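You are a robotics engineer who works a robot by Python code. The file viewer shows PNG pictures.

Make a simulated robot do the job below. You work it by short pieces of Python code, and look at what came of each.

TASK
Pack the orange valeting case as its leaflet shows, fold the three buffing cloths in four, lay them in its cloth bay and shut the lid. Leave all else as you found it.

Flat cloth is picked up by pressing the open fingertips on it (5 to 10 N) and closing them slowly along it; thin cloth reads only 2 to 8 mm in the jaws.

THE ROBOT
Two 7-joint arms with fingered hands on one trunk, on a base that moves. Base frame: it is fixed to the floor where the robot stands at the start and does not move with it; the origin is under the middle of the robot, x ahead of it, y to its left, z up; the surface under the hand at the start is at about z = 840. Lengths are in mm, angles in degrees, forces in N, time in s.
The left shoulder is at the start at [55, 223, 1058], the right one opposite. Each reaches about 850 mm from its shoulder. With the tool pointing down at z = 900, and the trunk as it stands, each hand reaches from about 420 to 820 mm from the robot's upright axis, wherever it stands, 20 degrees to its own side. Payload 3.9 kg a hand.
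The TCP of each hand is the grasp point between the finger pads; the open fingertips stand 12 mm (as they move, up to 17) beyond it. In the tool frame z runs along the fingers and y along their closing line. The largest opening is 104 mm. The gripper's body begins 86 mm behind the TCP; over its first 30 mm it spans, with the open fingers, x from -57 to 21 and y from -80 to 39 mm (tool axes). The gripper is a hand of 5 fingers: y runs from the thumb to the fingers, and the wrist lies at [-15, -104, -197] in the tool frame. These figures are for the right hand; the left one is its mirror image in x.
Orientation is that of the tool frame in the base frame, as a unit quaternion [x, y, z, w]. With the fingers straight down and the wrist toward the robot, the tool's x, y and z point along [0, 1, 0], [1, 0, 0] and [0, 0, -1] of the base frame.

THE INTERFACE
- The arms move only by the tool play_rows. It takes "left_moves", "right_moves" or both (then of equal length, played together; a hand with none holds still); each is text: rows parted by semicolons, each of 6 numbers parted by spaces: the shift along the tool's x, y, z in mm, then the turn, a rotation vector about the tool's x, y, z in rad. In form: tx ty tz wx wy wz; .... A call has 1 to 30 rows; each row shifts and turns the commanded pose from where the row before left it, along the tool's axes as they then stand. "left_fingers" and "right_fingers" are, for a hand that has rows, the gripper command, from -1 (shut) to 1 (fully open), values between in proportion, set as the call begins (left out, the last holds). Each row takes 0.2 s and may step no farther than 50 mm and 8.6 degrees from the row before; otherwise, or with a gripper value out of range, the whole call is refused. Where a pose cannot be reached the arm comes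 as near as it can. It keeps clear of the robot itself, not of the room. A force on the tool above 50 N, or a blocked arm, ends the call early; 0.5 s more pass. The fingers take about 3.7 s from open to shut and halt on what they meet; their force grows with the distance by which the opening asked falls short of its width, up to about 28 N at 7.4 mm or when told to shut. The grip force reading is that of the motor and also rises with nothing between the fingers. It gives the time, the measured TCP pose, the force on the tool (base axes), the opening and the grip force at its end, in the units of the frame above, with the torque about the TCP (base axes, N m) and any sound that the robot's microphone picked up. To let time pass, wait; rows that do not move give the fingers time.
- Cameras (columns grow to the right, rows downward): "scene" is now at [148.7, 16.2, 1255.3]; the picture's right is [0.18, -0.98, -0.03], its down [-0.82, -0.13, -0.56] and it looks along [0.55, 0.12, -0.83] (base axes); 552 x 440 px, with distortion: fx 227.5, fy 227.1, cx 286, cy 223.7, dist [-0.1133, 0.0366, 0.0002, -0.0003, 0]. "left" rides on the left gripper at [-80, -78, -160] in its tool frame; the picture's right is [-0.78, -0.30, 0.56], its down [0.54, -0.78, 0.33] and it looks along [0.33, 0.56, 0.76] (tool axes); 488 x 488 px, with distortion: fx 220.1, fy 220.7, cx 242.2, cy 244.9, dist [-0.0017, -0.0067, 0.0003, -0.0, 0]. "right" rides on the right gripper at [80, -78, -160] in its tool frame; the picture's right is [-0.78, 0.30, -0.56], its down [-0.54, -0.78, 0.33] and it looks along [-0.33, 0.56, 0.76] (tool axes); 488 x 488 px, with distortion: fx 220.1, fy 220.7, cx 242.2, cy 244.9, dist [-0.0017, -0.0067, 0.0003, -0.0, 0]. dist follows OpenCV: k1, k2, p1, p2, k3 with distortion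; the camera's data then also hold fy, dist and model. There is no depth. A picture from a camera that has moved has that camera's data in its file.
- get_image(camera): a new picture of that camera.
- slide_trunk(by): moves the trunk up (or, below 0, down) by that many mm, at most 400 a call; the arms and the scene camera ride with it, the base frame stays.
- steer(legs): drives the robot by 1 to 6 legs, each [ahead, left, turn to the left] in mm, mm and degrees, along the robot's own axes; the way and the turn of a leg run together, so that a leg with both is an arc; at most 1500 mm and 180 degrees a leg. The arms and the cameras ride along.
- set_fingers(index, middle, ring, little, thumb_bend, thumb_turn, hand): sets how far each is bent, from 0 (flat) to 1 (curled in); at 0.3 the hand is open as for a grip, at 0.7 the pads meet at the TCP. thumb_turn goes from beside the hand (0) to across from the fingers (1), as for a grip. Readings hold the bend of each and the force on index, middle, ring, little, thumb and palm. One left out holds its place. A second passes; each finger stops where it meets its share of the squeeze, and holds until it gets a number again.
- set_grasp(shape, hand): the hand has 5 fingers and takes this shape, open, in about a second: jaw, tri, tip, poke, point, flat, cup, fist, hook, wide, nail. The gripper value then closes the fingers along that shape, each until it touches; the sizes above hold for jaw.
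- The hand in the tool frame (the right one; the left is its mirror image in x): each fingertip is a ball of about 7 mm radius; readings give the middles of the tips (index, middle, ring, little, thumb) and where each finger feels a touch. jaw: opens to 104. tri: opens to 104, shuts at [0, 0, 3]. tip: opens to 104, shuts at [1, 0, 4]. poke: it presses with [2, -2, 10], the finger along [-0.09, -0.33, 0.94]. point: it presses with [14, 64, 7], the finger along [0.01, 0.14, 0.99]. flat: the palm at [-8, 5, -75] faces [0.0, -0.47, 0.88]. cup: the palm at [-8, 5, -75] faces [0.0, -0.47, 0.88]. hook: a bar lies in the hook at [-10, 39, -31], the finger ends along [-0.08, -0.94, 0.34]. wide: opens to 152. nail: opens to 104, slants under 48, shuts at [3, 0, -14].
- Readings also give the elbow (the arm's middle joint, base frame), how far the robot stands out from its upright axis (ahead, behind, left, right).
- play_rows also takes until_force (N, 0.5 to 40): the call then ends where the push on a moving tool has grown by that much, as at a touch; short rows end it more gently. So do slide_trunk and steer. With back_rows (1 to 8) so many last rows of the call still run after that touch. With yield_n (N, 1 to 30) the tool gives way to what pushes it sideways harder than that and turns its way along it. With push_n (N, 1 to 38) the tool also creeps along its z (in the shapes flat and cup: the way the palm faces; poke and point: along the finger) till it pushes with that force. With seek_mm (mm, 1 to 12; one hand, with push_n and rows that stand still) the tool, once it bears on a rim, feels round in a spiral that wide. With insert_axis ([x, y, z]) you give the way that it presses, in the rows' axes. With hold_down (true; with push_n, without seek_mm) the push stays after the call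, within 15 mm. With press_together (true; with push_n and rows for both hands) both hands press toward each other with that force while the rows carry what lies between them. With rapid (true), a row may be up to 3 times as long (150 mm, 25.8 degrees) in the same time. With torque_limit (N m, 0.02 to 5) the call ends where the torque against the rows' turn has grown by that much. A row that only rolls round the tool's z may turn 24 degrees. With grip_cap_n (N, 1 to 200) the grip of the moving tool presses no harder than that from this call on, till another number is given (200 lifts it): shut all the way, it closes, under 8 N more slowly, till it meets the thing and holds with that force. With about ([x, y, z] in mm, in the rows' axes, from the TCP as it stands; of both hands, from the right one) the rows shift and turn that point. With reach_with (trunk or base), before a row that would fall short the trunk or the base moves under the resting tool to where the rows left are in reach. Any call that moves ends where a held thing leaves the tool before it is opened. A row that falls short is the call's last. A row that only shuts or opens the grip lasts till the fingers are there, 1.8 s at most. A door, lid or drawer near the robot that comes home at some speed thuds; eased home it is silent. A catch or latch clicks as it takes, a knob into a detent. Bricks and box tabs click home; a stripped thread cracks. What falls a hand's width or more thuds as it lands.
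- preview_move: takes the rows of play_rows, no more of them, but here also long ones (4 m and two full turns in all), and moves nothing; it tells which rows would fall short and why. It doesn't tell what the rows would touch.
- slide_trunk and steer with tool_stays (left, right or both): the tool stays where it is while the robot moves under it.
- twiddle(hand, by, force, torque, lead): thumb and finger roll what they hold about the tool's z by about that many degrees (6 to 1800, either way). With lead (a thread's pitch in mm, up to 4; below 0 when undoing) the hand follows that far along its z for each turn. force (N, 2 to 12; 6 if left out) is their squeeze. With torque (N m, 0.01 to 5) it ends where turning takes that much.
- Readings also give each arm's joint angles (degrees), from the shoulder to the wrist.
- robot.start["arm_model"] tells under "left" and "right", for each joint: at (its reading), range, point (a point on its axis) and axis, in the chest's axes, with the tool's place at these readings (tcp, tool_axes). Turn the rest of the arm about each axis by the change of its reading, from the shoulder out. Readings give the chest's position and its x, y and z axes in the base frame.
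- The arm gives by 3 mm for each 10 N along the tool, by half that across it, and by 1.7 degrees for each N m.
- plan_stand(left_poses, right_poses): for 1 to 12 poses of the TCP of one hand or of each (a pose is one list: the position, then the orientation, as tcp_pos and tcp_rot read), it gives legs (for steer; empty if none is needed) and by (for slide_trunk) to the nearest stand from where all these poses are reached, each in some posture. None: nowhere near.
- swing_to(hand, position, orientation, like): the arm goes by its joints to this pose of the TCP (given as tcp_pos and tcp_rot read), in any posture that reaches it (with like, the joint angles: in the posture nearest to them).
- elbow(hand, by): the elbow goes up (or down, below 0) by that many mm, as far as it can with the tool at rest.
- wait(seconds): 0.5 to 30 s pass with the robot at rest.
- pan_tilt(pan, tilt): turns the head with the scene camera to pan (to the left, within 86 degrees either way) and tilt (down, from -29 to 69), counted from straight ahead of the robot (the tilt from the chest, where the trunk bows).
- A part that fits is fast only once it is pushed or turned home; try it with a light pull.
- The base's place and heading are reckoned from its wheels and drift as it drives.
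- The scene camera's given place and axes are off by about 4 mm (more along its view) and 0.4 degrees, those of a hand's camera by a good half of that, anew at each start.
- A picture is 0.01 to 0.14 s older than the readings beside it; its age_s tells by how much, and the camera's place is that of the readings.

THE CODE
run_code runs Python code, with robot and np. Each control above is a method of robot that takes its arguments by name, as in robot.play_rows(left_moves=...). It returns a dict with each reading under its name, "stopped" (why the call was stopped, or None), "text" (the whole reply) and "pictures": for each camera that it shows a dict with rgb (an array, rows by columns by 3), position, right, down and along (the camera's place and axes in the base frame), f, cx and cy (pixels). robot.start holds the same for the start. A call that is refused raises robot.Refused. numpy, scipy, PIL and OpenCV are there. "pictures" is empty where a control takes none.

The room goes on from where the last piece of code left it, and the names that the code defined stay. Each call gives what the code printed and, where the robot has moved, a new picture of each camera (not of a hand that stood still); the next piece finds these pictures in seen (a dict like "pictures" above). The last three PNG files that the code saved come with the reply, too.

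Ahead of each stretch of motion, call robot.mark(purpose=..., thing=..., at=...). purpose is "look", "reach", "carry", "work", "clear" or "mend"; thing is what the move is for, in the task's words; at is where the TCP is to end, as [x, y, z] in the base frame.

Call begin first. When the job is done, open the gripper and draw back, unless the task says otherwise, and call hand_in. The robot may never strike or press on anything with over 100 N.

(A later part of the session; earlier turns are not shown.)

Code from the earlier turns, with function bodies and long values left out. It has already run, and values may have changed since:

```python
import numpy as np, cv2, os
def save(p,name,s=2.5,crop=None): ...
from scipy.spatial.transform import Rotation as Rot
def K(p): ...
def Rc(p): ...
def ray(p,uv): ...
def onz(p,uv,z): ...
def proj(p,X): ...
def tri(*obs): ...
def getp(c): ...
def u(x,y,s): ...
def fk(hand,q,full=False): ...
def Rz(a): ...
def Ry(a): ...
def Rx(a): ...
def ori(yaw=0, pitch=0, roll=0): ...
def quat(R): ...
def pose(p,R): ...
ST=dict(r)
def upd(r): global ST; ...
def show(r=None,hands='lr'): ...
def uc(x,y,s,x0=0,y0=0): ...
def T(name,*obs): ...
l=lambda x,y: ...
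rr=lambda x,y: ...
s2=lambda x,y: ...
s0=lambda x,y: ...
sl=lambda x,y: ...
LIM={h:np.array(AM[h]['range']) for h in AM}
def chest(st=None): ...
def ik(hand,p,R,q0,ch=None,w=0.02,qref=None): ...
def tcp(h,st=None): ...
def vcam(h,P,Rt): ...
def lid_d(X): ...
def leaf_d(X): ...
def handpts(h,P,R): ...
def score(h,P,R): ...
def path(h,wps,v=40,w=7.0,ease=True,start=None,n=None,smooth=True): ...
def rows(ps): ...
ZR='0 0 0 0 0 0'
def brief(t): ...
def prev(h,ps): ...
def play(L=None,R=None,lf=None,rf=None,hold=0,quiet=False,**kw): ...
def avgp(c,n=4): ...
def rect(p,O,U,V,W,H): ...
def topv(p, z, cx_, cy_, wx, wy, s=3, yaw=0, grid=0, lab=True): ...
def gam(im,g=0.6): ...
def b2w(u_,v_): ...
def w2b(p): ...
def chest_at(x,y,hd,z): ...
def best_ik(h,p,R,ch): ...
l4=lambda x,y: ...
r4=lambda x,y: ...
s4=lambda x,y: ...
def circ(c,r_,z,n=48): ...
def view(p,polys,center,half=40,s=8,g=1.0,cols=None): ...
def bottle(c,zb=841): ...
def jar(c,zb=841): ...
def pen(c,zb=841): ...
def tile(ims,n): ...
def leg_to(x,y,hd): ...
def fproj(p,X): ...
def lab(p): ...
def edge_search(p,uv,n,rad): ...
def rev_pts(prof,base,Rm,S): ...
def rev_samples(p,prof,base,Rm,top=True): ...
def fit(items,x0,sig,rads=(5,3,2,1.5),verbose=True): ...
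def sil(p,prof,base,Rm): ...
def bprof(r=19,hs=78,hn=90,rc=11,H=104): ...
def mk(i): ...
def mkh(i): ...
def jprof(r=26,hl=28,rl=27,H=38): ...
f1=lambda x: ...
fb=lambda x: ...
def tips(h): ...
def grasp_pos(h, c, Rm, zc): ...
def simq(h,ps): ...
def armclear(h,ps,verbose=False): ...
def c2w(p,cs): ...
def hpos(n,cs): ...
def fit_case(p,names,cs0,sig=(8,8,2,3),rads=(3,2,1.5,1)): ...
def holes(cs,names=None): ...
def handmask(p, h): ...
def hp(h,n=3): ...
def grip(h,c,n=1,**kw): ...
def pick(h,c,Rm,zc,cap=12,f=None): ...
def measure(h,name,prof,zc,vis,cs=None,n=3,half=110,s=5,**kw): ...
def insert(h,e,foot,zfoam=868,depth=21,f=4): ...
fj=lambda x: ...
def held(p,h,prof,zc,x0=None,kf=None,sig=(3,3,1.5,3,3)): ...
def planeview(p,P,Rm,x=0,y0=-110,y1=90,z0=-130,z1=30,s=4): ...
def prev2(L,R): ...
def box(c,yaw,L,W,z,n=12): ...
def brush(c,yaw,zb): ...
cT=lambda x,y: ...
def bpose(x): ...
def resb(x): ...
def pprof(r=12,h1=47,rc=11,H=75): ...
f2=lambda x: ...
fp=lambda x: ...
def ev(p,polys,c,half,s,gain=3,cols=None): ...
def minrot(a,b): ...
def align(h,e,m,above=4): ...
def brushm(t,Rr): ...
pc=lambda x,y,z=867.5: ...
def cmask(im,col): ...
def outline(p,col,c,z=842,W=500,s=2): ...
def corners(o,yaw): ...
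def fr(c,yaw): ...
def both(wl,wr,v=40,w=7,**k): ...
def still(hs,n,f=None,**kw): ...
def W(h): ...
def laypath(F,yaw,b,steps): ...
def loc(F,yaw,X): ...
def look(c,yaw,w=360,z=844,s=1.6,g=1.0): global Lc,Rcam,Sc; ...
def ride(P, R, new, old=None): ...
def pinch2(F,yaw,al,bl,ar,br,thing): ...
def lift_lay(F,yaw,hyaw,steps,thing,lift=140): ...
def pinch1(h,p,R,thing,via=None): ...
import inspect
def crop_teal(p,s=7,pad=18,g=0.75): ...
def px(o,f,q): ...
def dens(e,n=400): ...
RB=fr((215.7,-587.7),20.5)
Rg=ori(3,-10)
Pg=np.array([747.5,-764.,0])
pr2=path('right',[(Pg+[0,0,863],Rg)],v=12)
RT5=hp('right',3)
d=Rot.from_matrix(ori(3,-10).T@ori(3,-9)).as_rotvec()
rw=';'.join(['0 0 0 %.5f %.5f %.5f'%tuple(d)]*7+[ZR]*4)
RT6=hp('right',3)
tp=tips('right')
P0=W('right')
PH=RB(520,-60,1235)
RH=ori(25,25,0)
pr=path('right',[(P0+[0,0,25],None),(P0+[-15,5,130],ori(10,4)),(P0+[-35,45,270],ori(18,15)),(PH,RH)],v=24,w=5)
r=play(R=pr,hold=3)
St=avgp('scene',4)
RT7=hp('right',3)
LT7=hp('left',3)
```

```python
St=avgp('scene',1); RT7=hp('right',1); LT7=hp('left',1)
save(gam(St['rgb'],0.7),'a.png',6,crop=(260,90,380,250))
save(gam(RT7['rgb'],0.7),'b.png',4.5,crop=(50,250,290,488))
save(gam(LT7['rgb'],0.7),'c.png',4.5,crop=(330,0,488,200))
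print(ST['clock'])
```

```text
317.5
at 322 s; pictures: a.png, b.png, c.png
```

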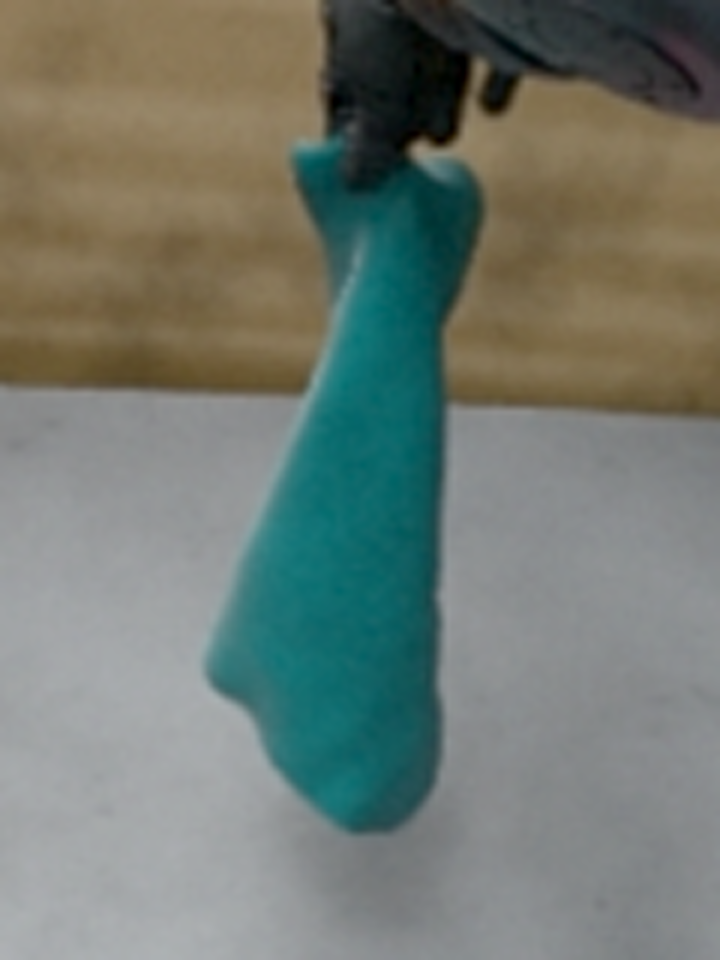

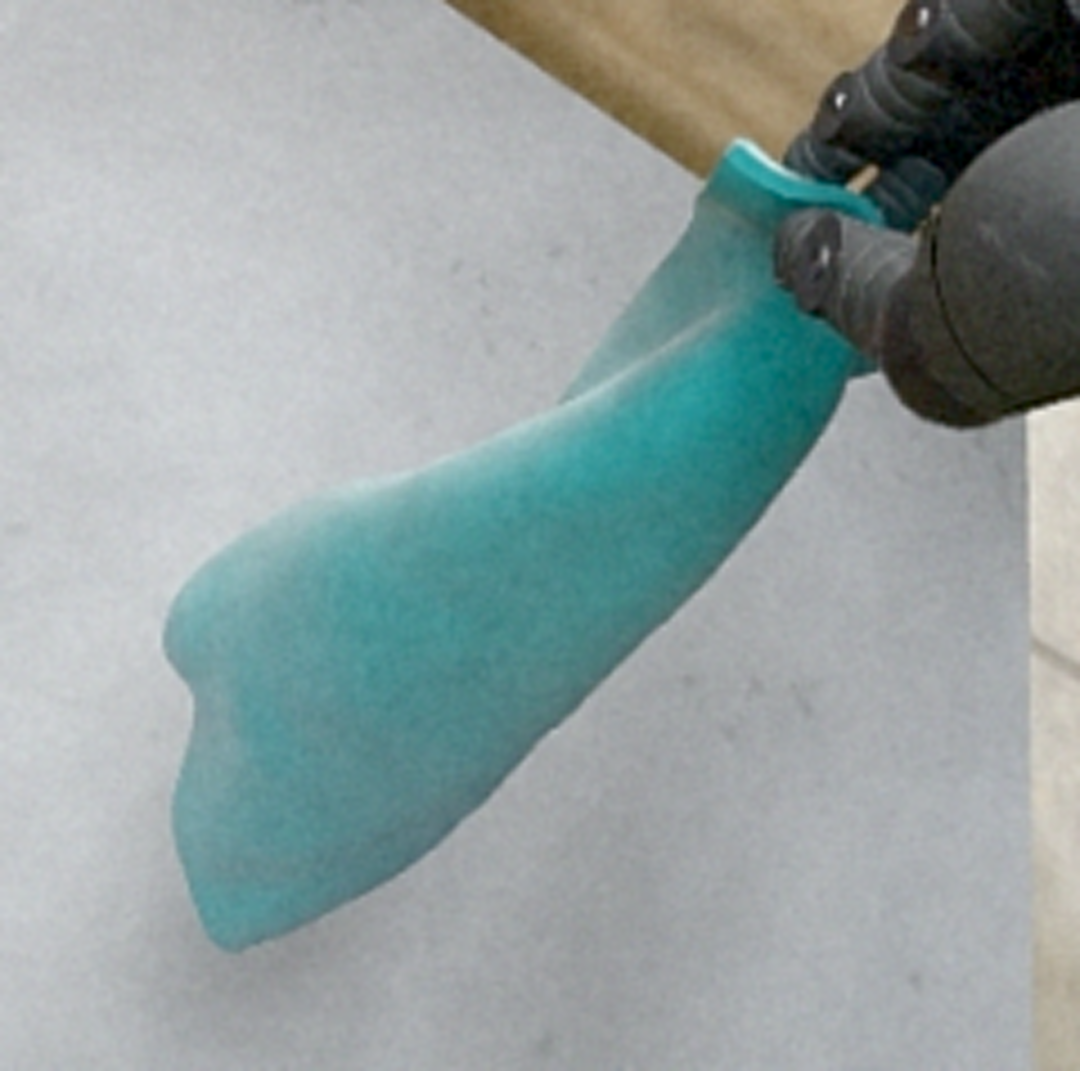

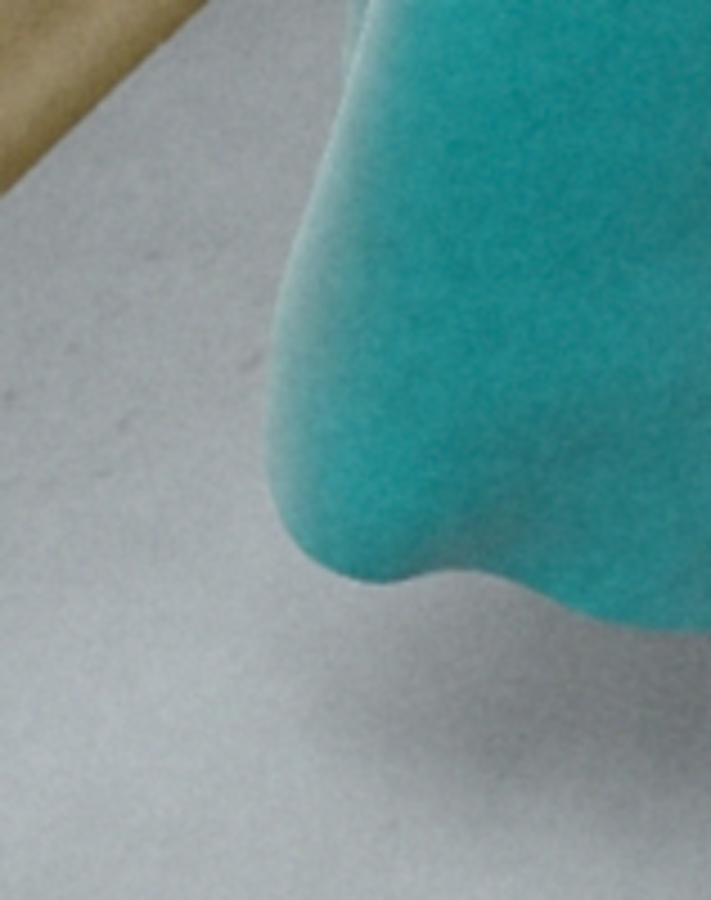

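```python
print(tri((St,px((260,90),6,(365,828))),(RT7,px((50,250),4.5,(232,948)))))
print(tri((St,px((260,90),6,(208,672))),(RT7,px((50,250),4.5,(166,640))),(LT7,px((330,0),4.5,(300,545)))))
ch=chest() if callable(chest) else None
def tilt(az,ang): # lean the fingers toward azimuth az (world) by ang
    return Rot.from_rotvec(np.radians(ang)*np.array([np.sin(np.radians(az)),-np.cos(np.radians(az)),0])).as_matrix()
print((tilt(0,20)@ori(0,0))[:,2])
for yw in (140,155,170,185):
  for tl in (10,20):
    Rn=tilt(45,tl)@ori(yw,0); Pn=RB(490,-130,1228)
    Rm=tilt(35,20)@ori((25+yw)/2,0)
    pr=path('right',[((W('right')+Pn)/2,Rm),(Pn,Rn)],v=20,w=7.5)
    print(yw,tl,len(pr),prev('right',pr).split('\n')[0], best_ik('right',Pn,Rn,ch)[0].round(0))
for rl in (-60,-75,-90):
  for yw in (20,40,60):
    q,e,pts,m=best_ik('left',RB(450,30,1010),ori(yw,0,rl),ch); print(rl,yw,q.round(0),round(e,1),round(m))
print(LIM)
```

```text
(array([ 672.90830704, -512.33070935,  923.51134423]), [1.25, 2.75])
(array([ 690.8988181 , -427.75926521,  984.65617535]), [0.86, 6.0, 10.37])
[ 0.34202014  0.         -0.93969262]
140 10 19 every row is in reach [  90.   27.  -50.   69.  110. -108.  -69.]
140 20 19 every row is in reach [  87.   33.  -48.   79.  109. -100.  -72.]
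155 10 21 every row is in reach [  96.   25.  -60.   61.  116. -113.  -85.]
155 20 21 every row is in reach [  90.   28.  -49.   73.  109. -110.  -85.]
170 10 23 every row is in reach [ 108.   23.  -84.   55.  131. -113. -105.]
170 20 23 every row is in reach [  97.   26.  -60.   67.  114. -113. -100.]
185 10 25 every row is in reach [ 119.   17. -112.   51.  146. -113. -128.]
185 20 25 every row is in reach [ 106.   25.  -78.   64.  122. -113. -117.]
-60 20 [ 23.  34. -32. 117.  50. -47.  65.] 0.0 27
-60 40 [ 29.  38. -50. 127.   9. -54. 112.] 0.1 17
-60 60 [ 43.  34. -72. 129. -11. -82. 142.] 0.0 15
-75 20 [ 16.  32. -28. 112.  66. -33.  53.] 0.0 32
-75 40 [  1.  12. -18. 123.  25. -42.  71.] 0.0 21
-75 60 [ 35.  37. -73. 126. -30. -69. 157.] 0.0 15
-90 20 [  8.  22. -19. 106.  90. -33.  28.] 0.0 38
-90 40 [ -5.   6. -13. 116.  49. -26.  49.] 0.0 28
-90 60 [-16. -21.  -8. 120.  28. -22.  41.] 0.0 2
{'left': array([[ -66.,  170.],
       [ -23.,  147.],
       [-147.,  147.],
       [   2.,  144.],
       [-164.,  164.],
       [-115.,  115.],
       [-172.,  172.]]), 'right': array([[ -66.,  170.],
       [ -23.,  147.],
       [-147.,  147.],
       [   2.,  144.],
       [-164.,  164.],
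       [-115.,  115.],
       [-172.,  172.]])}
at 322 s; pictures: scene
```

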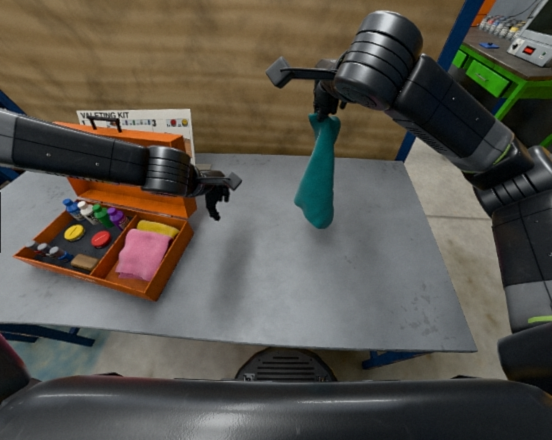

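```python
yw=150; Rn=tilt(45,20)@ori(yw,0); Pn=RB(490,-130,1228); Rm=tilt(35,22)@ori((25+yw)/2,0)
pr=path('right',[((W('right')+Pn)/2,Rm),(Pn,Rn)],v=20,w=7.5)
robot.mark(purpose='carry',thing='teal buffing cloth',at=Pn.round().tolist())
r=play(R=pr)
PL=RB(450,110,1010); RL=ori(20,0,-75)
q,e,pts,m=best_ik('left',PL,RL,chest()); print(q.round(0),e,m, [np.round(x) for x in pts])
print(W('left'),PL)
```

```text
stopped None clock 326.5 base [215.7, -587.7, 20.5] chest [192.0, -592.2, 1237.6] trunk [-352.0, 40.0]
right [720.7, -538.0, 1228.2] [-0.492, 0.853, 0.047, 0.168] F [-0.2, 0.4, 0.1] gap 0.0 grip 19.8 ff [0.0, 0.0, 0.0, 0.1, 0.0, 0.0] q [90.0, 30.6, -50.7, 74.9, 110.9, -105.3, -80.6] el [631.0, -830.0, 1249.0]
  > right joints allow a turn about the tool's z of: [240.0, -90.0]
[ 11.  41. -19. 111.  88. -34.  36.] 0.02322392771894225 33.38959081733887 [array([ 175., -437., 1238.]), array([ 150., -371., 1238.]), array([ 140., -306., 1165.]), array([ 137., -152.,  994.]), array([ 235., -152., 1001.]), array([ 434., -180., 1047.]), array([ 480., -209., 1035.])]
[ 577.5 -269.4 1019.8] [ 598.67967322 -327.07273762 1010.        ]
at 327 s; pictures: scene, right
```

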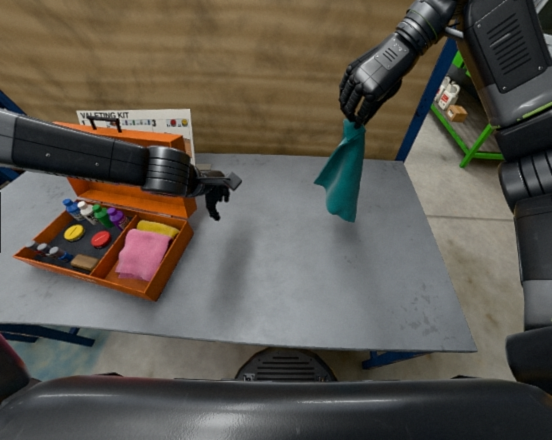

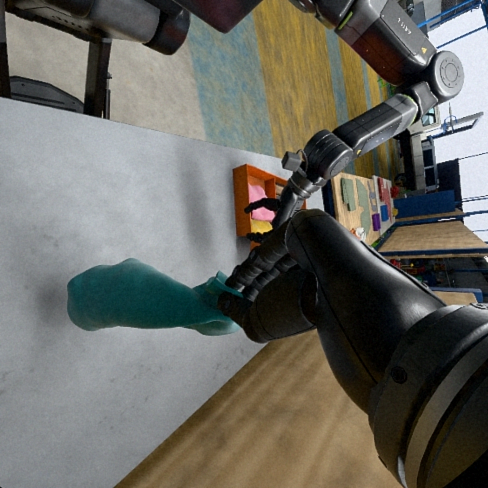

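```python
import time
time.sleep(2.5)
St=avgp('scene',1); RT8=hp('right',1); LT8=hp('left',1)
save(gam(St['rgb'],0.65),'a.png',8,crop=(295,105,385,230))
save(gam(RT8['rgb'],0.6),'b.png',4.5,crop=(50,220,290,360))
save(gam(LT8['rgb'],0.7),'c.png',4.5,crop=(330,0,488,200))
```

```text
at 328 s; pictures: a.png, b.png, c.png
```

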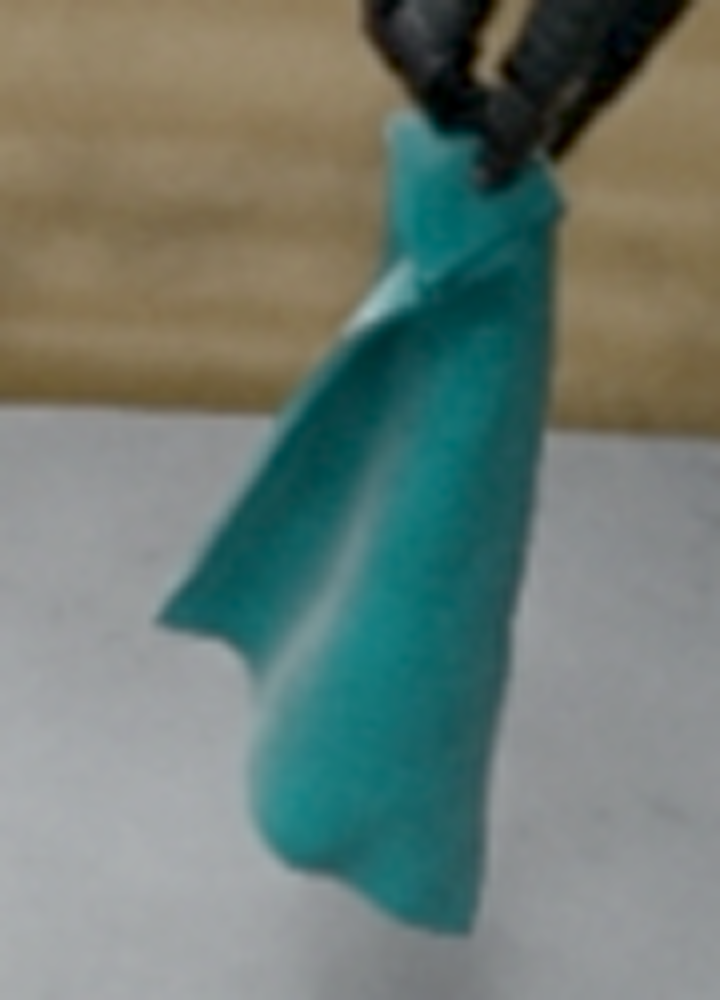

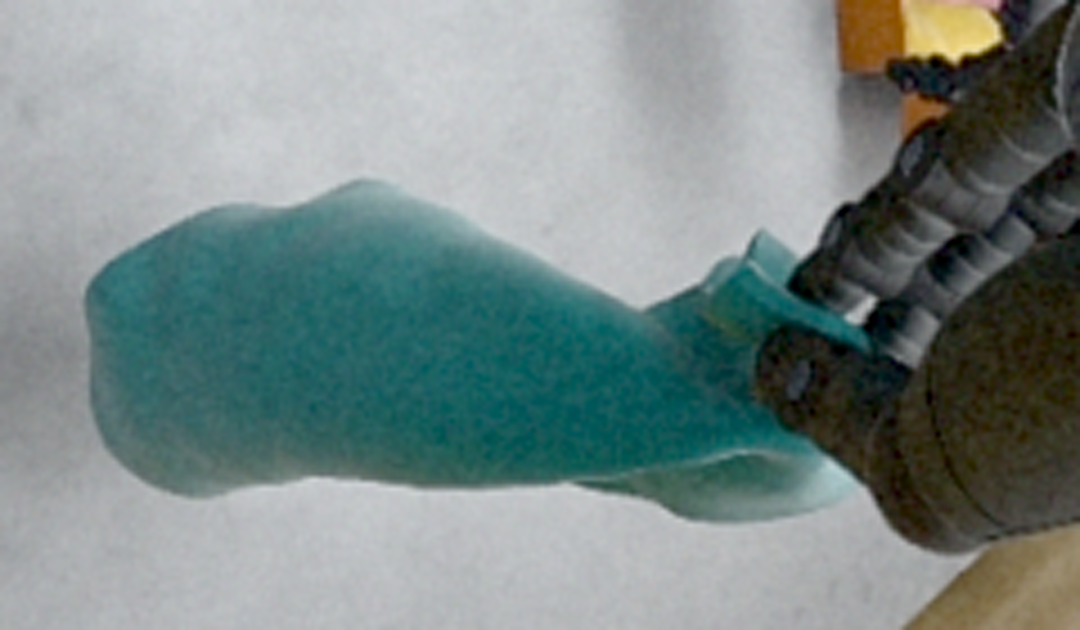

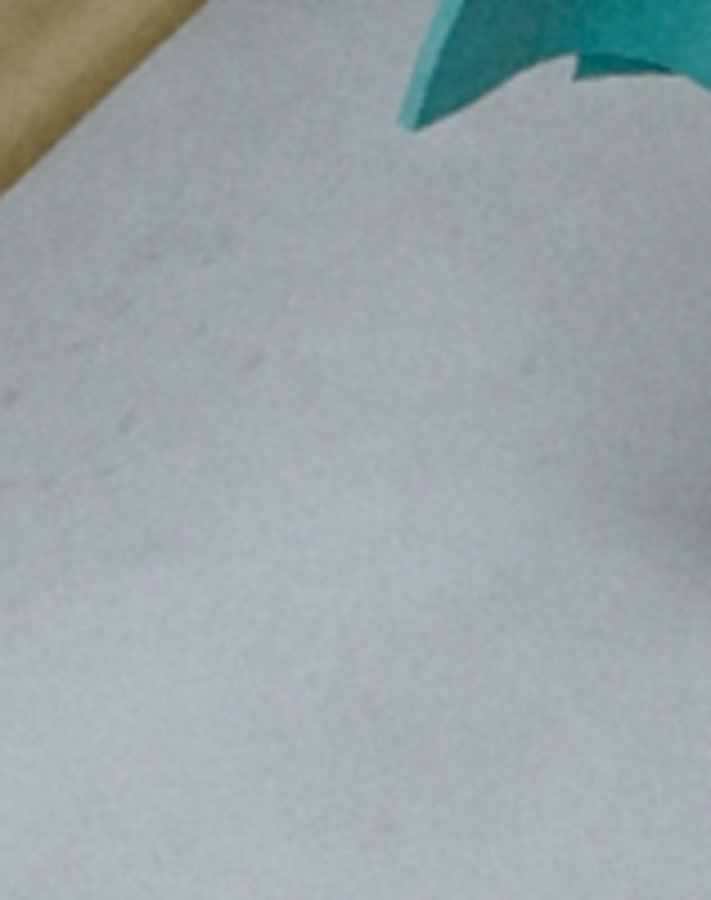

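```python
def curve3(pA,qA,pB,eB,zr=(860,1260)):
    o=np.array(pA['position']); dB=dens(np.array(eB)); out=[]
    for q in qA:
        X=np.array(onz(pA,q,900)).ravel(); d=X-o; ts=np.linspace((zr[1]-o[2])/d[2],(zr[0]-o[2])/d[2],900); Pp=o+ts[:,None]*d
        D=np.linalg.norm(proj(pB,Pp)[:,None]-dB[None],axis=2).min(1); k=np.nanargmin(D); out.append(np.r_[Pp[k],D[k]])
    return np.array(out)
sS=lambda q:px((295,105),8,q); sL=lambda q:px((330,0),4.5,q)
K1,e=tri((St,sS((160,622))),(LT8,sL((408,128)))); print(K1,e,loc(RB,20.5,K1),np.linalg.norm(K1-W('right')))
E=curve3(St,[sS(q) for q in [(160,622),(185,585),(205,552),(225,515)]],LT8,[sL(q) for q in [(408,128),(428,60),(452,0),(500,-120)]])
for x in E: print('edge',loc(RB,20.5,x[:3]).round(1),x[3].round(2))
E=curve3(St,[sS(q) for q in [(190,630),(215,635),(238,646),(252,670),(256,700)]],LT8,[sL(q) for q in [(412,130),(470,100),(520,68),(575,52),(640,62),(710,92)]])
for x in E: print('bottom',loc(RB,20.5,x[:3]).round(1),x[3].round(2))
print(loc(RB,20.5,W('right')),loc(RB,20.5,W('left')))
```

```text
[ 759.53433656 -465.43278635 1008.5561779 ] [0.43, 1.44] [ 552.21337932  -75.93050016 1008.5561779 ] 234.55812665218454
edge [ 550.8  -75.9 1008.2] 2.84
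edge [ 553.   -83.2 1023.3] 0.07
edge [ 547.3  -87.3 1042.9] 0.79
edge [ 489.5  -80.4 1105.2] 0.39
bottom [ 539.5  -84.6 1014.8] 0.04
bottom [ 543.8  -94.4 1008.6] 0.03
bottom [ 542.6 -102.9 1004.6] 0.18
bottom [ 534.8 -107.5 1000.6] 0.19
bottom [ 522.7 -107.9  997.9] 0.07
[ 490.42476242 -130.30211973 1228.2       ] [ 450.35900752  171.4377273  1019.8       ]
at 328 s; pictures: none, as the robot has not moved
```

```python
RL=ori(9,0,-80); print(loc(fr((0,0),20.5),20.5,RL[:,2]).round(2),loc(fr((0,0),20.5),20.5,RL[:,1]).round(2),RL[:,0].round(2))
PGL=RB(547,-97,1025); PL=PGL-75*RL[:,2]
ch=chest()
q1,e,pts,m=best_ik('left',PL,RL,ch); print(q1.round(0),e,m,[np.round(x) for x in pts])
print([k for k in ST if 'joint' in k])
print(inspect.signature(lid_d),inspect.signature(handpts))
q0=np.array([-53.2,140.5,41.1,123.4,56.8,-47.7,91.6])
o=fk('left',q0); print(o); print(ch)
```

```text
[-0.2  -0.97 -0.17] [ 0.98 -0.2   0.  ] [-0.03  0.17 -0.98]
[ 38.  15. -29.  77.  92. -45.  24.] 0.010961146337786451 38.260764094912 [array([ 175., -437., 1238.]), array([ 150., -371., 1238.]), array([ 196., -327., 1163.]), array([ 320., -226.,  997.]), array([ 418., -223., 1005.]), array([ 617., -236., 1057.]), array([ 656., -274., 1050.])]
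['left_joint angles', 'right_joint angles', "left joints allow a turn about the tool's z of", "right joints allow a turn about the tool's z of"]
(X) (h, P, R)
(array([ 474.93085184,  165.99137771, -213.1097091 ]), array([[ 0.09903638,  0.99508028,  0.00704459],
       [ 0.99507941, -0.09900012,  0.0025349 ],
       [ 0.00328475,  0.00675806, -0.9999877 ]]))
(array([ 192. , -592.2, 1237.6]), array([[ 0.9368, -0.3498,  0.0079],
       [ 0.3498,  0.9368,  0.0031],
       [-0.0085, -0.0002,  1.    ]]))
at 328 s; pictures: none, as the robot has not moved
```

```python
def fkw(h,q,ch):
    o=fk(h,q,True); return o
o=fk('left',q0,True); print(len(o))
for t in np.linspace(0,1,11):
    q=q0+(q1-q0)*t; o=fk('left',q,True); P=ch[0]+ch[1]@o[0]; R=ch[1]@o[1]; pts=[ch[0]+ch[1]@x for x in o[2]]
    hpz=handpts('left',P,R)
    print(round(t,1),P.round(0),'lid',round(min(lid_d(x) for x in hpz)),'wrist lid',round(lid_d(pts[-1])),round(lid_d(pts[-2])),'minz',round(min(x[2] for x in hpz)),'el',pts[3].round(0))
```

```text
3
0.0 [ 577. -271. 1020.] lid 86 wrist lid 225 264 minz 1010 el [ 286. -109. 1381.]
0.1 [ 574. -160. 1059.] lid 6 wrist lid 187 237 minz 1044 el [ 212.  -80. 1377.]
0.2 [ 547.  -71. 1078.] lid 14 wrist lid 203 253 minz 1062 el [ 143.  -63. 1350.]
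0.3 [ 512.  -10. 1072.] lid 37 wrist lid 225 273 minz 1058 el [  88.  -56. 1302.]
0.4 [ 489.   19. 1043.] lid 47 wrist lid 238 283 minz 1023 el [  55.  -57. 1239.]
0.5 [ 490.   16. 1001.] lid 34 wrist lid 230 277 minz 972 el [  48.  -67. 1170.]
0.6 [521. -20. 960.] lid 0 wrist lid 198 247 minz 923 el [  68.  -84. 1102.]
0.7 [576. -84. 937.] lid 0 wrist lid 147 196 minz 895 el [ 112. -109. 1045.]
0.8 [ 643. -175.  941.] lid 0 wrist lid 87 134 minz 889 el [ 174. -140. 1006.]
0.9 [ 707. -287.  976.] lid 76 wrist lid 61 76 minz 921 el [ 247. -179.  990.]
1.0 [ 750. -414. 1038.] lid 178 wrist lid 165 125 minz 988 el [ 320. -226.  997.]
at 328 s; pictures: none, as the robot has not moved
```

```python
robot.mark(purpose='reach',thing='teal buffing cloth',at=PL.round().tolist())
r=upd(robot.elbow(hand='left',by=-260)); show(r,'l')
pl=path('left',[((W('left')+PL)/2+[0,0,8],ori(12,0,-42)),(PL,RL)],v=35,w=8)
t=prev('left',pl).split('\n')[0]; print(t,len(pl))
if t.startswith('every'):
    r=play(L=pl,lf=-0.25)
    St=avgp('scene',2); LT9=hp('left',2)
    tpG=np.array([PGL+RL@np.array(x) for x in r['left_fingertips']])
    save(view(LT9,[tpG,K1[None]],K1,half=130,s=4,g=0.7,cols=[(255,0,0),(255,255,0)]),'a.png',1)
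    save(view(St,[tpG,K1[None]],K1,half=70,s=7,g=0.7,cols=[(255,0,0),(255,255,0)]),'b.png',1)
```

```text
stopped None clock 329.3 base [215.7, -587.7, 20.5] chest [191.9, -591.8, 1237.7] trunk [-352.0, 40.0]
left [577.4, -268.8, 1019.6] [0.61, 0.792, -0.001, -0.001] F [-0.8, 0.4, 0.0] gap 45.6 grip 0.0 ff [0.1, 0.1, 0.0, 0.0, 0.0, 0.0] q [-65.4, 132.6, 57.0, 123.5, 56.3, -58.4, 82.7] el [273.0, -79.0, 1324.0]
  > left hand out of reach, approached as far as the arm can: row 1
left hand would fall short: row 9, 10, 11, 12, 13 (row 9: joint 1, 2 at its end (1 is at the shoulder); short by 17.0 mm and 6.0 degrees; another posture of the arm reaches the last pose; with reach_with the robot looks for a place from which the rows are in reach) 14
at 329 s; pictures: scene
```

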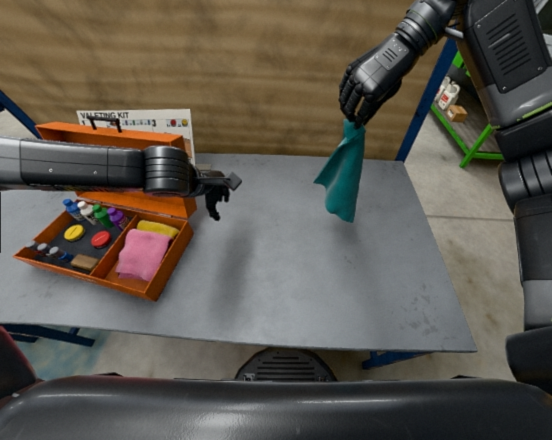

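```python
from scipy.optimize import minimize, differential_evolution
ch=chest(); q0=np.array(ST['left_joint angles'],float)
def fw(h,q):
    o=fk(h,q,True); return ch[0]+ch[1]@o[0],ch[1]@o[1],ch[0]+o[2]@ch[1].T
def sweep(h,qa,qb,n=13):
    Ps=[];Rs=[];cl=[];zz=[];bd=[]
    for t in np.linspace(0,1,n):
        P,R,pts=fw(h,qa+(qb-qa)*t); X=handpts(h,P,R); arm=np.array([pts[3],pts[4],(pts[4]+pts[5])/2,pts[5],pts[6]])
        cl.append(min(lid_d(X).min(),lid_d(arm).min()-50)); zz.append(min(X[:,2].min(),arm[:,2].min()-50)); Ps.append(P);Rs.append(R)
        bd.append(min(np.linalg.norm(X[:,:2]-[215.7,-587.7],axis=1).min(),np.linalg.norm(arm[:,:2]-[215.7,-587.7],axis=1).min()-50))
    Ps=np.array(Ps); d=Ps[-1]-Ps[0]; u=np.clip((Ps-Ps[0])@d/(d@d+1e-9),0,1); dev=np.linalg.norm(Ps-(Ps[0]+u[:,None]*d),axis=1).max()
    L=np.linalg.norm(np.diff(Ps,axis=0),axis=1).sum(); A=sum(np.degrees(Rot.from_matrix(Rs[i+1]@Rs[i].T).magnitude()) for i in range(n-1))
    return dict(cl=min(cl),z=min(zz),bd=min(bd),dev=dev,sink=min(Ps[0,2],Ps[-1,2])-Ps[:,2].min(),L=L,A=A,P=Ps,R=Rs[-1])
def cost(q):
    s=sweep('left',q0,q,9); rem=np.linalg.norm(s['P'][-1]-PL); ra=np.degrees(Rot.from_matrix(s['R']@RL.T).magnitude())
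    m=np.min(np.minimum(q-LIM['left'][:,0],LIM['left'][:,1]-q))
    pen=lambda x:max(0,x)
    return s['L']+rem+2*(s['A']+ra)+20*(pen(60-s['cl'])+pen(975-s['z'])+pen(270-s['bd'])+pen(s['dev']-160)+pen(s['sink']-25)+pen(12-m)+pen(q[1]-70))
best=None
t0=time.time()
for qi in ([0,40,-10,125,70,-45,40],[20,50,-30,130,70,-50,50],[-10,60,10,130,80,-40,40]):
    o=minimize(cost,np.array(qi,float),method='Powell',options=dict(maxfev=900,xtol=0.5,ftol=1e-3))
    s=sweep('left',q0,o.x); print(o.x.round(0),round(o.fun),{k:round(float(s[k])) for k in ('cl','z','bd','dev','sink','L','A')},loc(RB,20.5,s['P'][-1]).round(0),round(time.time()-t0))
    if best is None or o.fun<best.fun: best=o
s=sweep('left',q0,best.x); print(np.array([loc(RB,20.5,p) for p in s['P']]).round(0)); print(s['R'].round(2))
```

```text
[-35.  70.  11. 130. 119.  -3.   7.] 691 {'cl': 58, 'z': 975, 'bd': 348, 'dev': 46, 'sink': 20, 'L': 161, 'A': 80} [ 377.  224. 1048.] 1
[ -5.  70. -32. 132. 124.  31. -14.] 725 {'cl': 58, 'z': 977, 'bd': 329, 'dev': 54, 'sink': 22, 'L': 178, 'A': 91} [ 408.  197. 1024.] 1
[-19.  68.  -5. 128. 148.   2. -22.] 712 {'cl': 59, 'z': 977, 'bd': 348, 'dev': 59, 'sink': 17, 'L': 188, 'A': 90} [ 402.  207. 1049.] 2
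[[ 449.  171. 1021.]
 [ 433.  195. 1013.]
 [ 417.  212. 1006.]
 [ 401.  224. 1003.]
 [ 387.  230. 1001.]
 [ 376.  232. 1002.]
 [ 368.  231. 1005.]
 [ 363.  229. 1011.]
 [ 361.  226. 1018.]
 [ 363.  224. 1026.]
 [ 366.  223. 1034.]
 [ 371.  223. 1042.]
 [ 377.  224. 1048.]]
[[-0.03  0.82  0.57]
 [ 0.45  0.52 -0.73]
 [-0.89  0.23 -0.38]]
at 329 s; pictures: none, as the robot has not moved
```

```python
def cost2(q): return cost(q)+20*max(0,q[1]-52)
best=None
for qi in ([-30,52,5,130,115,-10,10],[-10,50,-15,130,110,-10,10],[0,45,-20,128,100,-20,20]):
    o=minimize(cost2,np.array(qi,float),method='Powell',options=dict(maxfev=2500,xtol=0.3,ftol=1e-4))
    s=sweep('left',q0,o.x); print(o.x.round(0),round(o.fun),{k:round(float(s[k])) for k in ('cl','z','bd','dev','sink','L','A')},loc(RB,20.5,s['P'][-1]).round(0))
    if best is None or o.fun<best.fun: best=o
s=sweep('left',q0,best.x); qS=best.x; PS=s['P'][-1]; RS=Rot.from_matrix(s['R']).as_matrix()
print(np.array([loc(RB,20.5,p) for p in s['P']]).round(0)); print(RS.round(2)); print([x.round(0) for x in fw('left',qS)[2]])
```

```text
[-29.  52.   6. 131. 148.  -0. -36.] 783 {'cl': 61, 'z': 974, 'bd': 348, 'dev': 63, 'sink': 20, 'L': 204, 'A': 99} [ 381.  217. 1059.]
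[-11.  52. -19. 132. 143.  27. -48.] 770 {'cl': 60, 'z': 975, 'bd': 313, 'dev': 69, 'sink': 16, 'L': 210, 'A': 99} [ 426.  190. 1029.]
[-16.  52. -18. 134. 134.  26. -32.] 811 {'cl': 60, 'z': 975, 'bd': 298, 'dev': 69, 'sink': 23, 'L': 205, 'A': 100} [ 402.  180. 1030.]
[[ 449.  171. 1021.]
 [ 428.  203. 1011.]
 [ 407.  223. 1006.]
 [ 389.  232. 1005.]
 [ 377.  233. 1008.]
 [ 372.  230. 1015.]
 [ 373.  226. 1025.]
 [ 380.  222. 1036.]
 [ 389.  221. 1045.]
 [ 400.  220. 1051.]
 [ 411.  218. 1050.]
 [ 420.  209. 1042.]
 [ 426.  190. 1029.]]
[[-0.06  0.55  0.83]
 [ 0.59  0.69 -0.42]
 [-0.81  0.46 -0.37]]
[array([ 175., -436., 1238.]), array([ 150., -371., 1238.]), array([ 112., -302., 1179.]), array([  40., -140., 1032.]), array([ 136., -165., 1025.]), array([ 326., -242., 1041.]), array([ 381., -237., 1040.])]
at 329 s; pictures: none, as the robot has not moved
```

```python
q1,e,pts,m=best_ik('left',PL,RL,ch)
pen=lambda x:max(0,x)
def cost3(q):
    c=0
    for a,b in ((q0,q),(q,q1)):
        s=sweep('left',a,b,9); c+=s['L']+2*s['A']+20*(pen(60-s['cl'])+pen((975 if a is q0 else 935)-s['z'])+pen(270-s['bd'])+pen(s['dev']-150)+pen(s['sink']-25))+0.3*np.abs(a-b).max()
    m=np.min(np.minimum(q-LIM['left'][:,0],LIM['left'][:,1]-q))
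    return c+20*pen(10-m)
best=None
for qi in ([-30,52,5,130,115,-10,10],[-35,70,11,130,119,-3,7],[0,45,-20,128,100,-20,20],[-20,60,0,135,100,-30,30]):
    o=minimize(cost3,np.array(qi,float),method='Powell',options=dict(maxfev=3000,xtol=0.3,ftol=1e-4))
    print(o.x.round(0),round(o.fun))
    for a,b in ((q0,o.x),(o.x,q1)):
        s=sweep('left',a,b); print('   ',{k:round(float(s[k])) for k in ('cl','z','bd','dev','sink','L','A')},loc(RB,20.5,s['P'][-1]).round(0))
    if best is None or o.fun<best.fun: best=o
qS=best.x; PS,RS,pp=fw('left',qS); RS=Rot.from_matrix(RS).as_matrix()
print(np.array([loc(RB,20.5,p) for p in sweep('left',qS,q1)['P']]).round(0))
```

```text
[  1.  69. -29. 133. 139.  20. -18.] 801
    {'cl': 60, 'z': 985, 'bd': 339, 'dev': 91, 'sink': 13, 'L': 217, 'A': 91} [ 409.  162. 1068.]
    {'cl': 59, 'z': 938, 'bd': 324, 'dev': 44, 'sink': 0, 'L': 265, 'A': 45} [ 562.  -25. 1038.]
[  1.  70. -32. 134. 137.  21.  -9.] 797
    {'cl': 60, 'z': 979, 'bd': 331, 'dev': 89, 'sink': 17, 'L': 215, 'A': 92} [ 398.  159. 1055.]
    {'cl': 61, 'z': 938, 'bd': 324, 'dev': 44, 'sink': 0, 'L': 268, 'A': 42} [ 562.  -25. 1038.]
[ -3.  66. -23. 134. 154.   1. -27.] 871
    {'cl': 62, 'z': 974, 'bd': 315, 'dev': 114, 'sink': 18, 'L': 283, 'A': 94} [ 359.  118. 1087.]
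    {'cl': 59, 'z': 935, 'bd': 315, 'dev': 52, 'sink': 0, 'L': 281, 'A': 32} [ 562.  -25. 1038.]
[  1.  65. -22. 136. 156. -11. -23.] 1006
    {'cl': 61, 'z': 975, 'bd': 272, 'dev': 124, 'sink': 15, 'L': 342, 'A': 100} [ 319.   93. 1130.]
    {'cl': 60, 'z': 937, 'bd': 272, 'dev': 56, 'sink': 0, 'L': 312, 'A': 25} [ 562.  -25. 1038.]
[[ 398.  159. 1055.]
 [ 417.  154. 1059.]
 [ 435.  148. 1062.]
 [ 453.  140. 1062.]
 [ 470.  131. 1062.]
 [ 487.  120. 1060.]
 [ 502.  106. 1058.]
 [ 517.   90. 1054.]
 [ 531.   72. 1051.]
 [ 542.   51. 1047.]
 [ 552.   28. 1044.]
 [ 558.    3. 1041.]
 [ 562.  -25. 1038.]]
at 329 s; pictures: none, as the robot has not moved
```

```python
robot.mark(purpose='reach',thing='teal buffing cloth',at=PL.round().tolist())
r=upd(robot.swing_to(hand='left',position=PS.round(1).tolist(),orientation=list(map(float,quat(RS))),like=qS.round(1).tolist())); show(r,'l')
qn=np.array(ST['left_joint angles'],float); s=sweep('left',qn,q1); print({k:round(float(s[k])) for k in ('cl','z','bd','dev','sink','L','A')})
if s['cl']>35 and s['z']>925 and not r['stopped']:
    r=upd(robot.swing_to(hand='left',position=PL.round(1).tolist(),orientation=list(map(float,quat(RL))),like=q1.round(1).tolist())); show(r,'l')
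    St=avgp('scene',2); LT9=hp('left',2)
    tpG=np.array([PGL+RL@np.array(x) for x in r['left_fingertips']])
    save(view(LT9,[tpG,K1[None]],K1,half=130,s=4,g=0.7,cols=[(255,0,0),(255,255,0)]),'a.png',1)
    save(view(St,[tpG,K1[None]],K1,half=70,s=7,g=0.7,cols=[(255,0,0),(255,255,0)]),'b.png',1)
```

```text
stopped None clock 333.4 base [215.7, -587.7, 20.5] chest [190.8, -592.0, 1236.6] trunk [-352.0, 40.0]
left [533.1, -299.1, 1054.8] [0.386, 0.687, -0.179, 0.589] F [-0.4, 0.3, -0.2] gap 45.6 grip 0.0 ff [0.0, 0.0, 0.1, 0.0, 0.1, 0.0] q [2.3, 70.5, -34.1, 134.2, 136.2, 22.4, -8.7] el [62.0, -77.0, 1118.0]
{'cl': 61, 'z': 939, 'bd': 324, 'dev': 43, 'sink': 0, 'L': 266, 'A': 42}
stopped None clock 335.7 base [215.7, -587.7, 20.5] chest [192.6, -592.4, 1237.0] trunk [-352.0, 40.0]
left [751.2, -414.4, 1037.6] [0.497, 0.583, -0.417, 0.489] F [-0.1, 0.5, 0.0] gap 45.6 grip 0.0 ff [0.1, 0.0, 0.0, 0.1, 0.0, 0.0] q [48.3, 26.3, -52.2, 77.7, 115.0, -30.0, 18.6] el [320.0, -167.0, 1045.0]
at 336 s; pictures: scene, left, a.png, b.png
```

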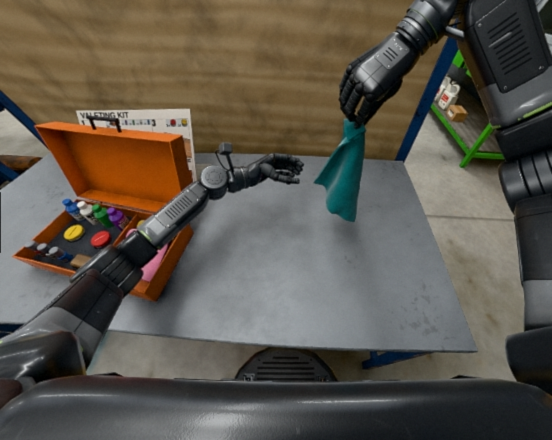

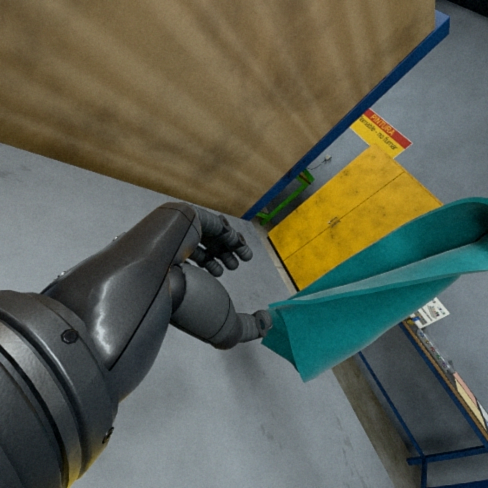

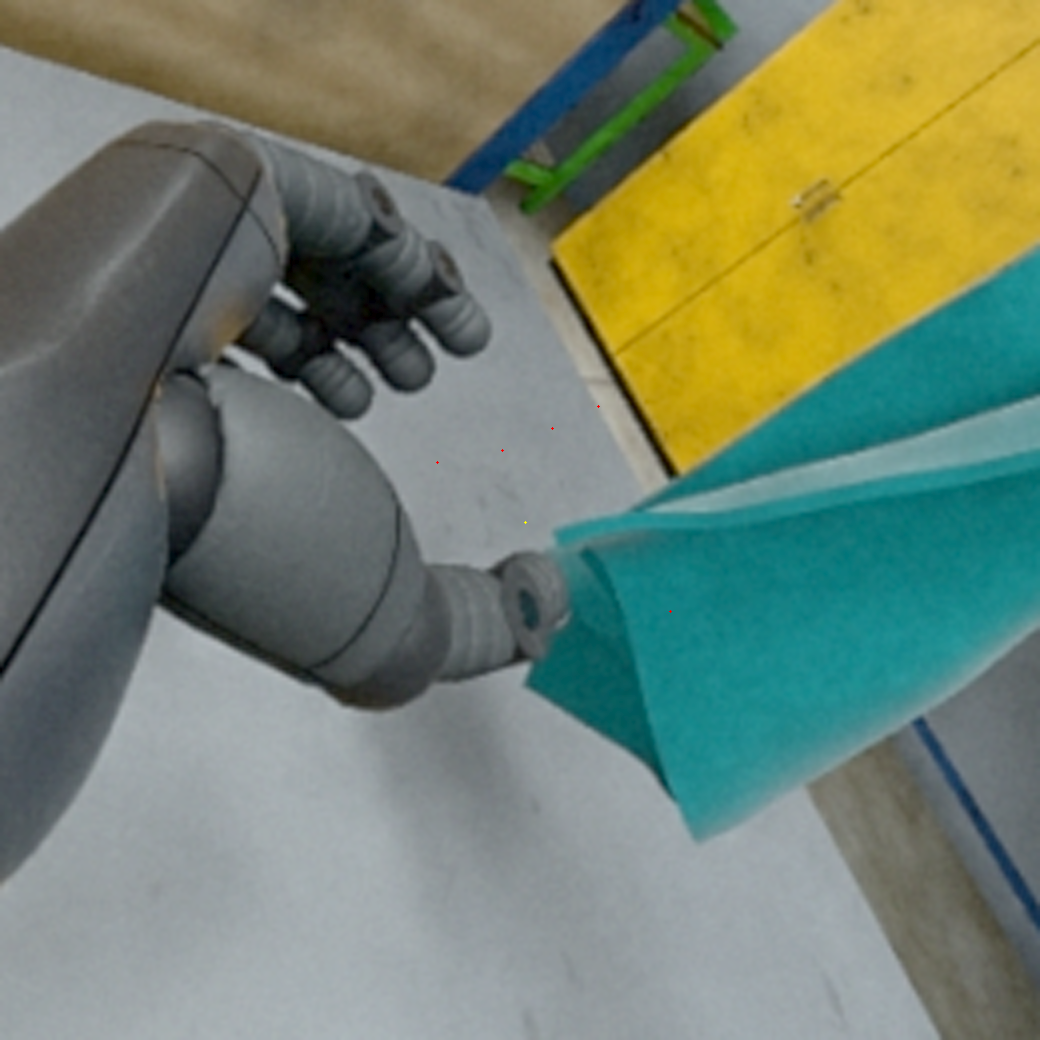

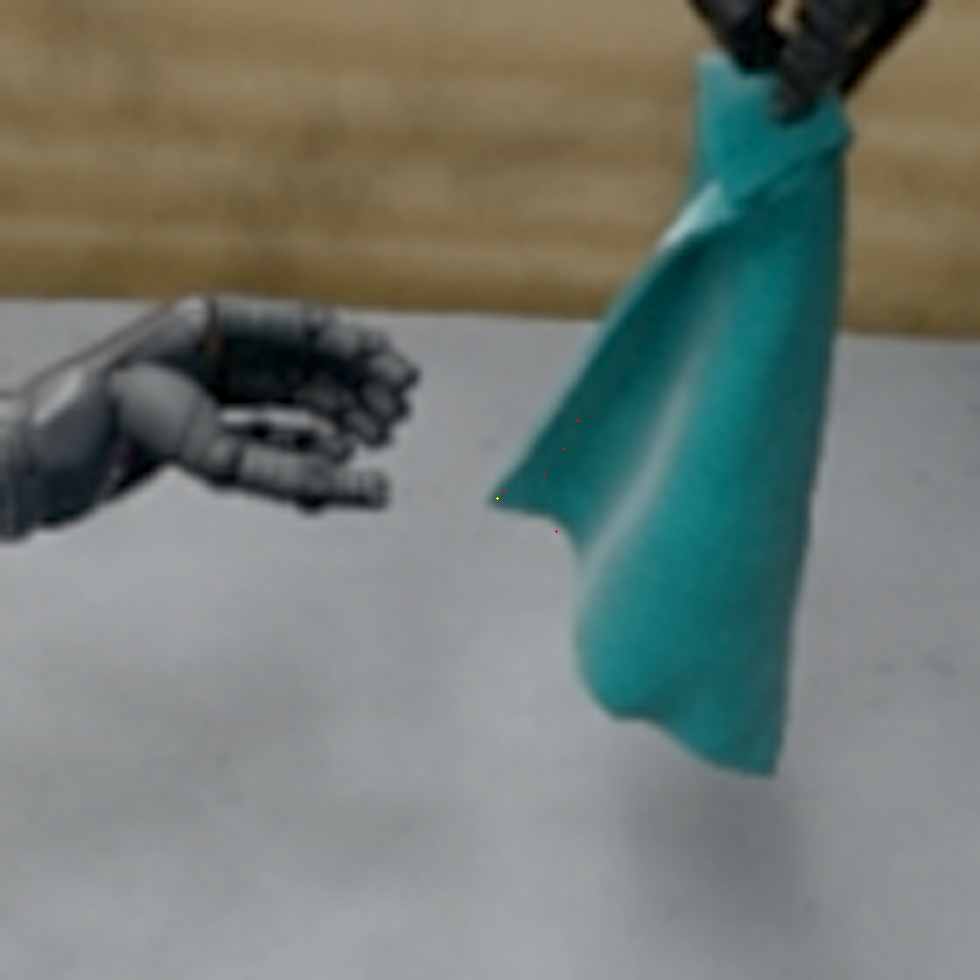

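```python
St=avgp('scene',3); LT9=hp('left',3)
save(gam(LT9['rgb'],0.65),'a.png',9,crop=(250,270,370,390))
save(gam(LT9['rgb'],0.65),'b.png',4,crop=(240,180,488,400))
save(gam(St['rgb'],0.65),'c.png',8,crop=(295,105,385,230))
```

```text
at 336 s; pictures: a.png, b.png, c.png
```

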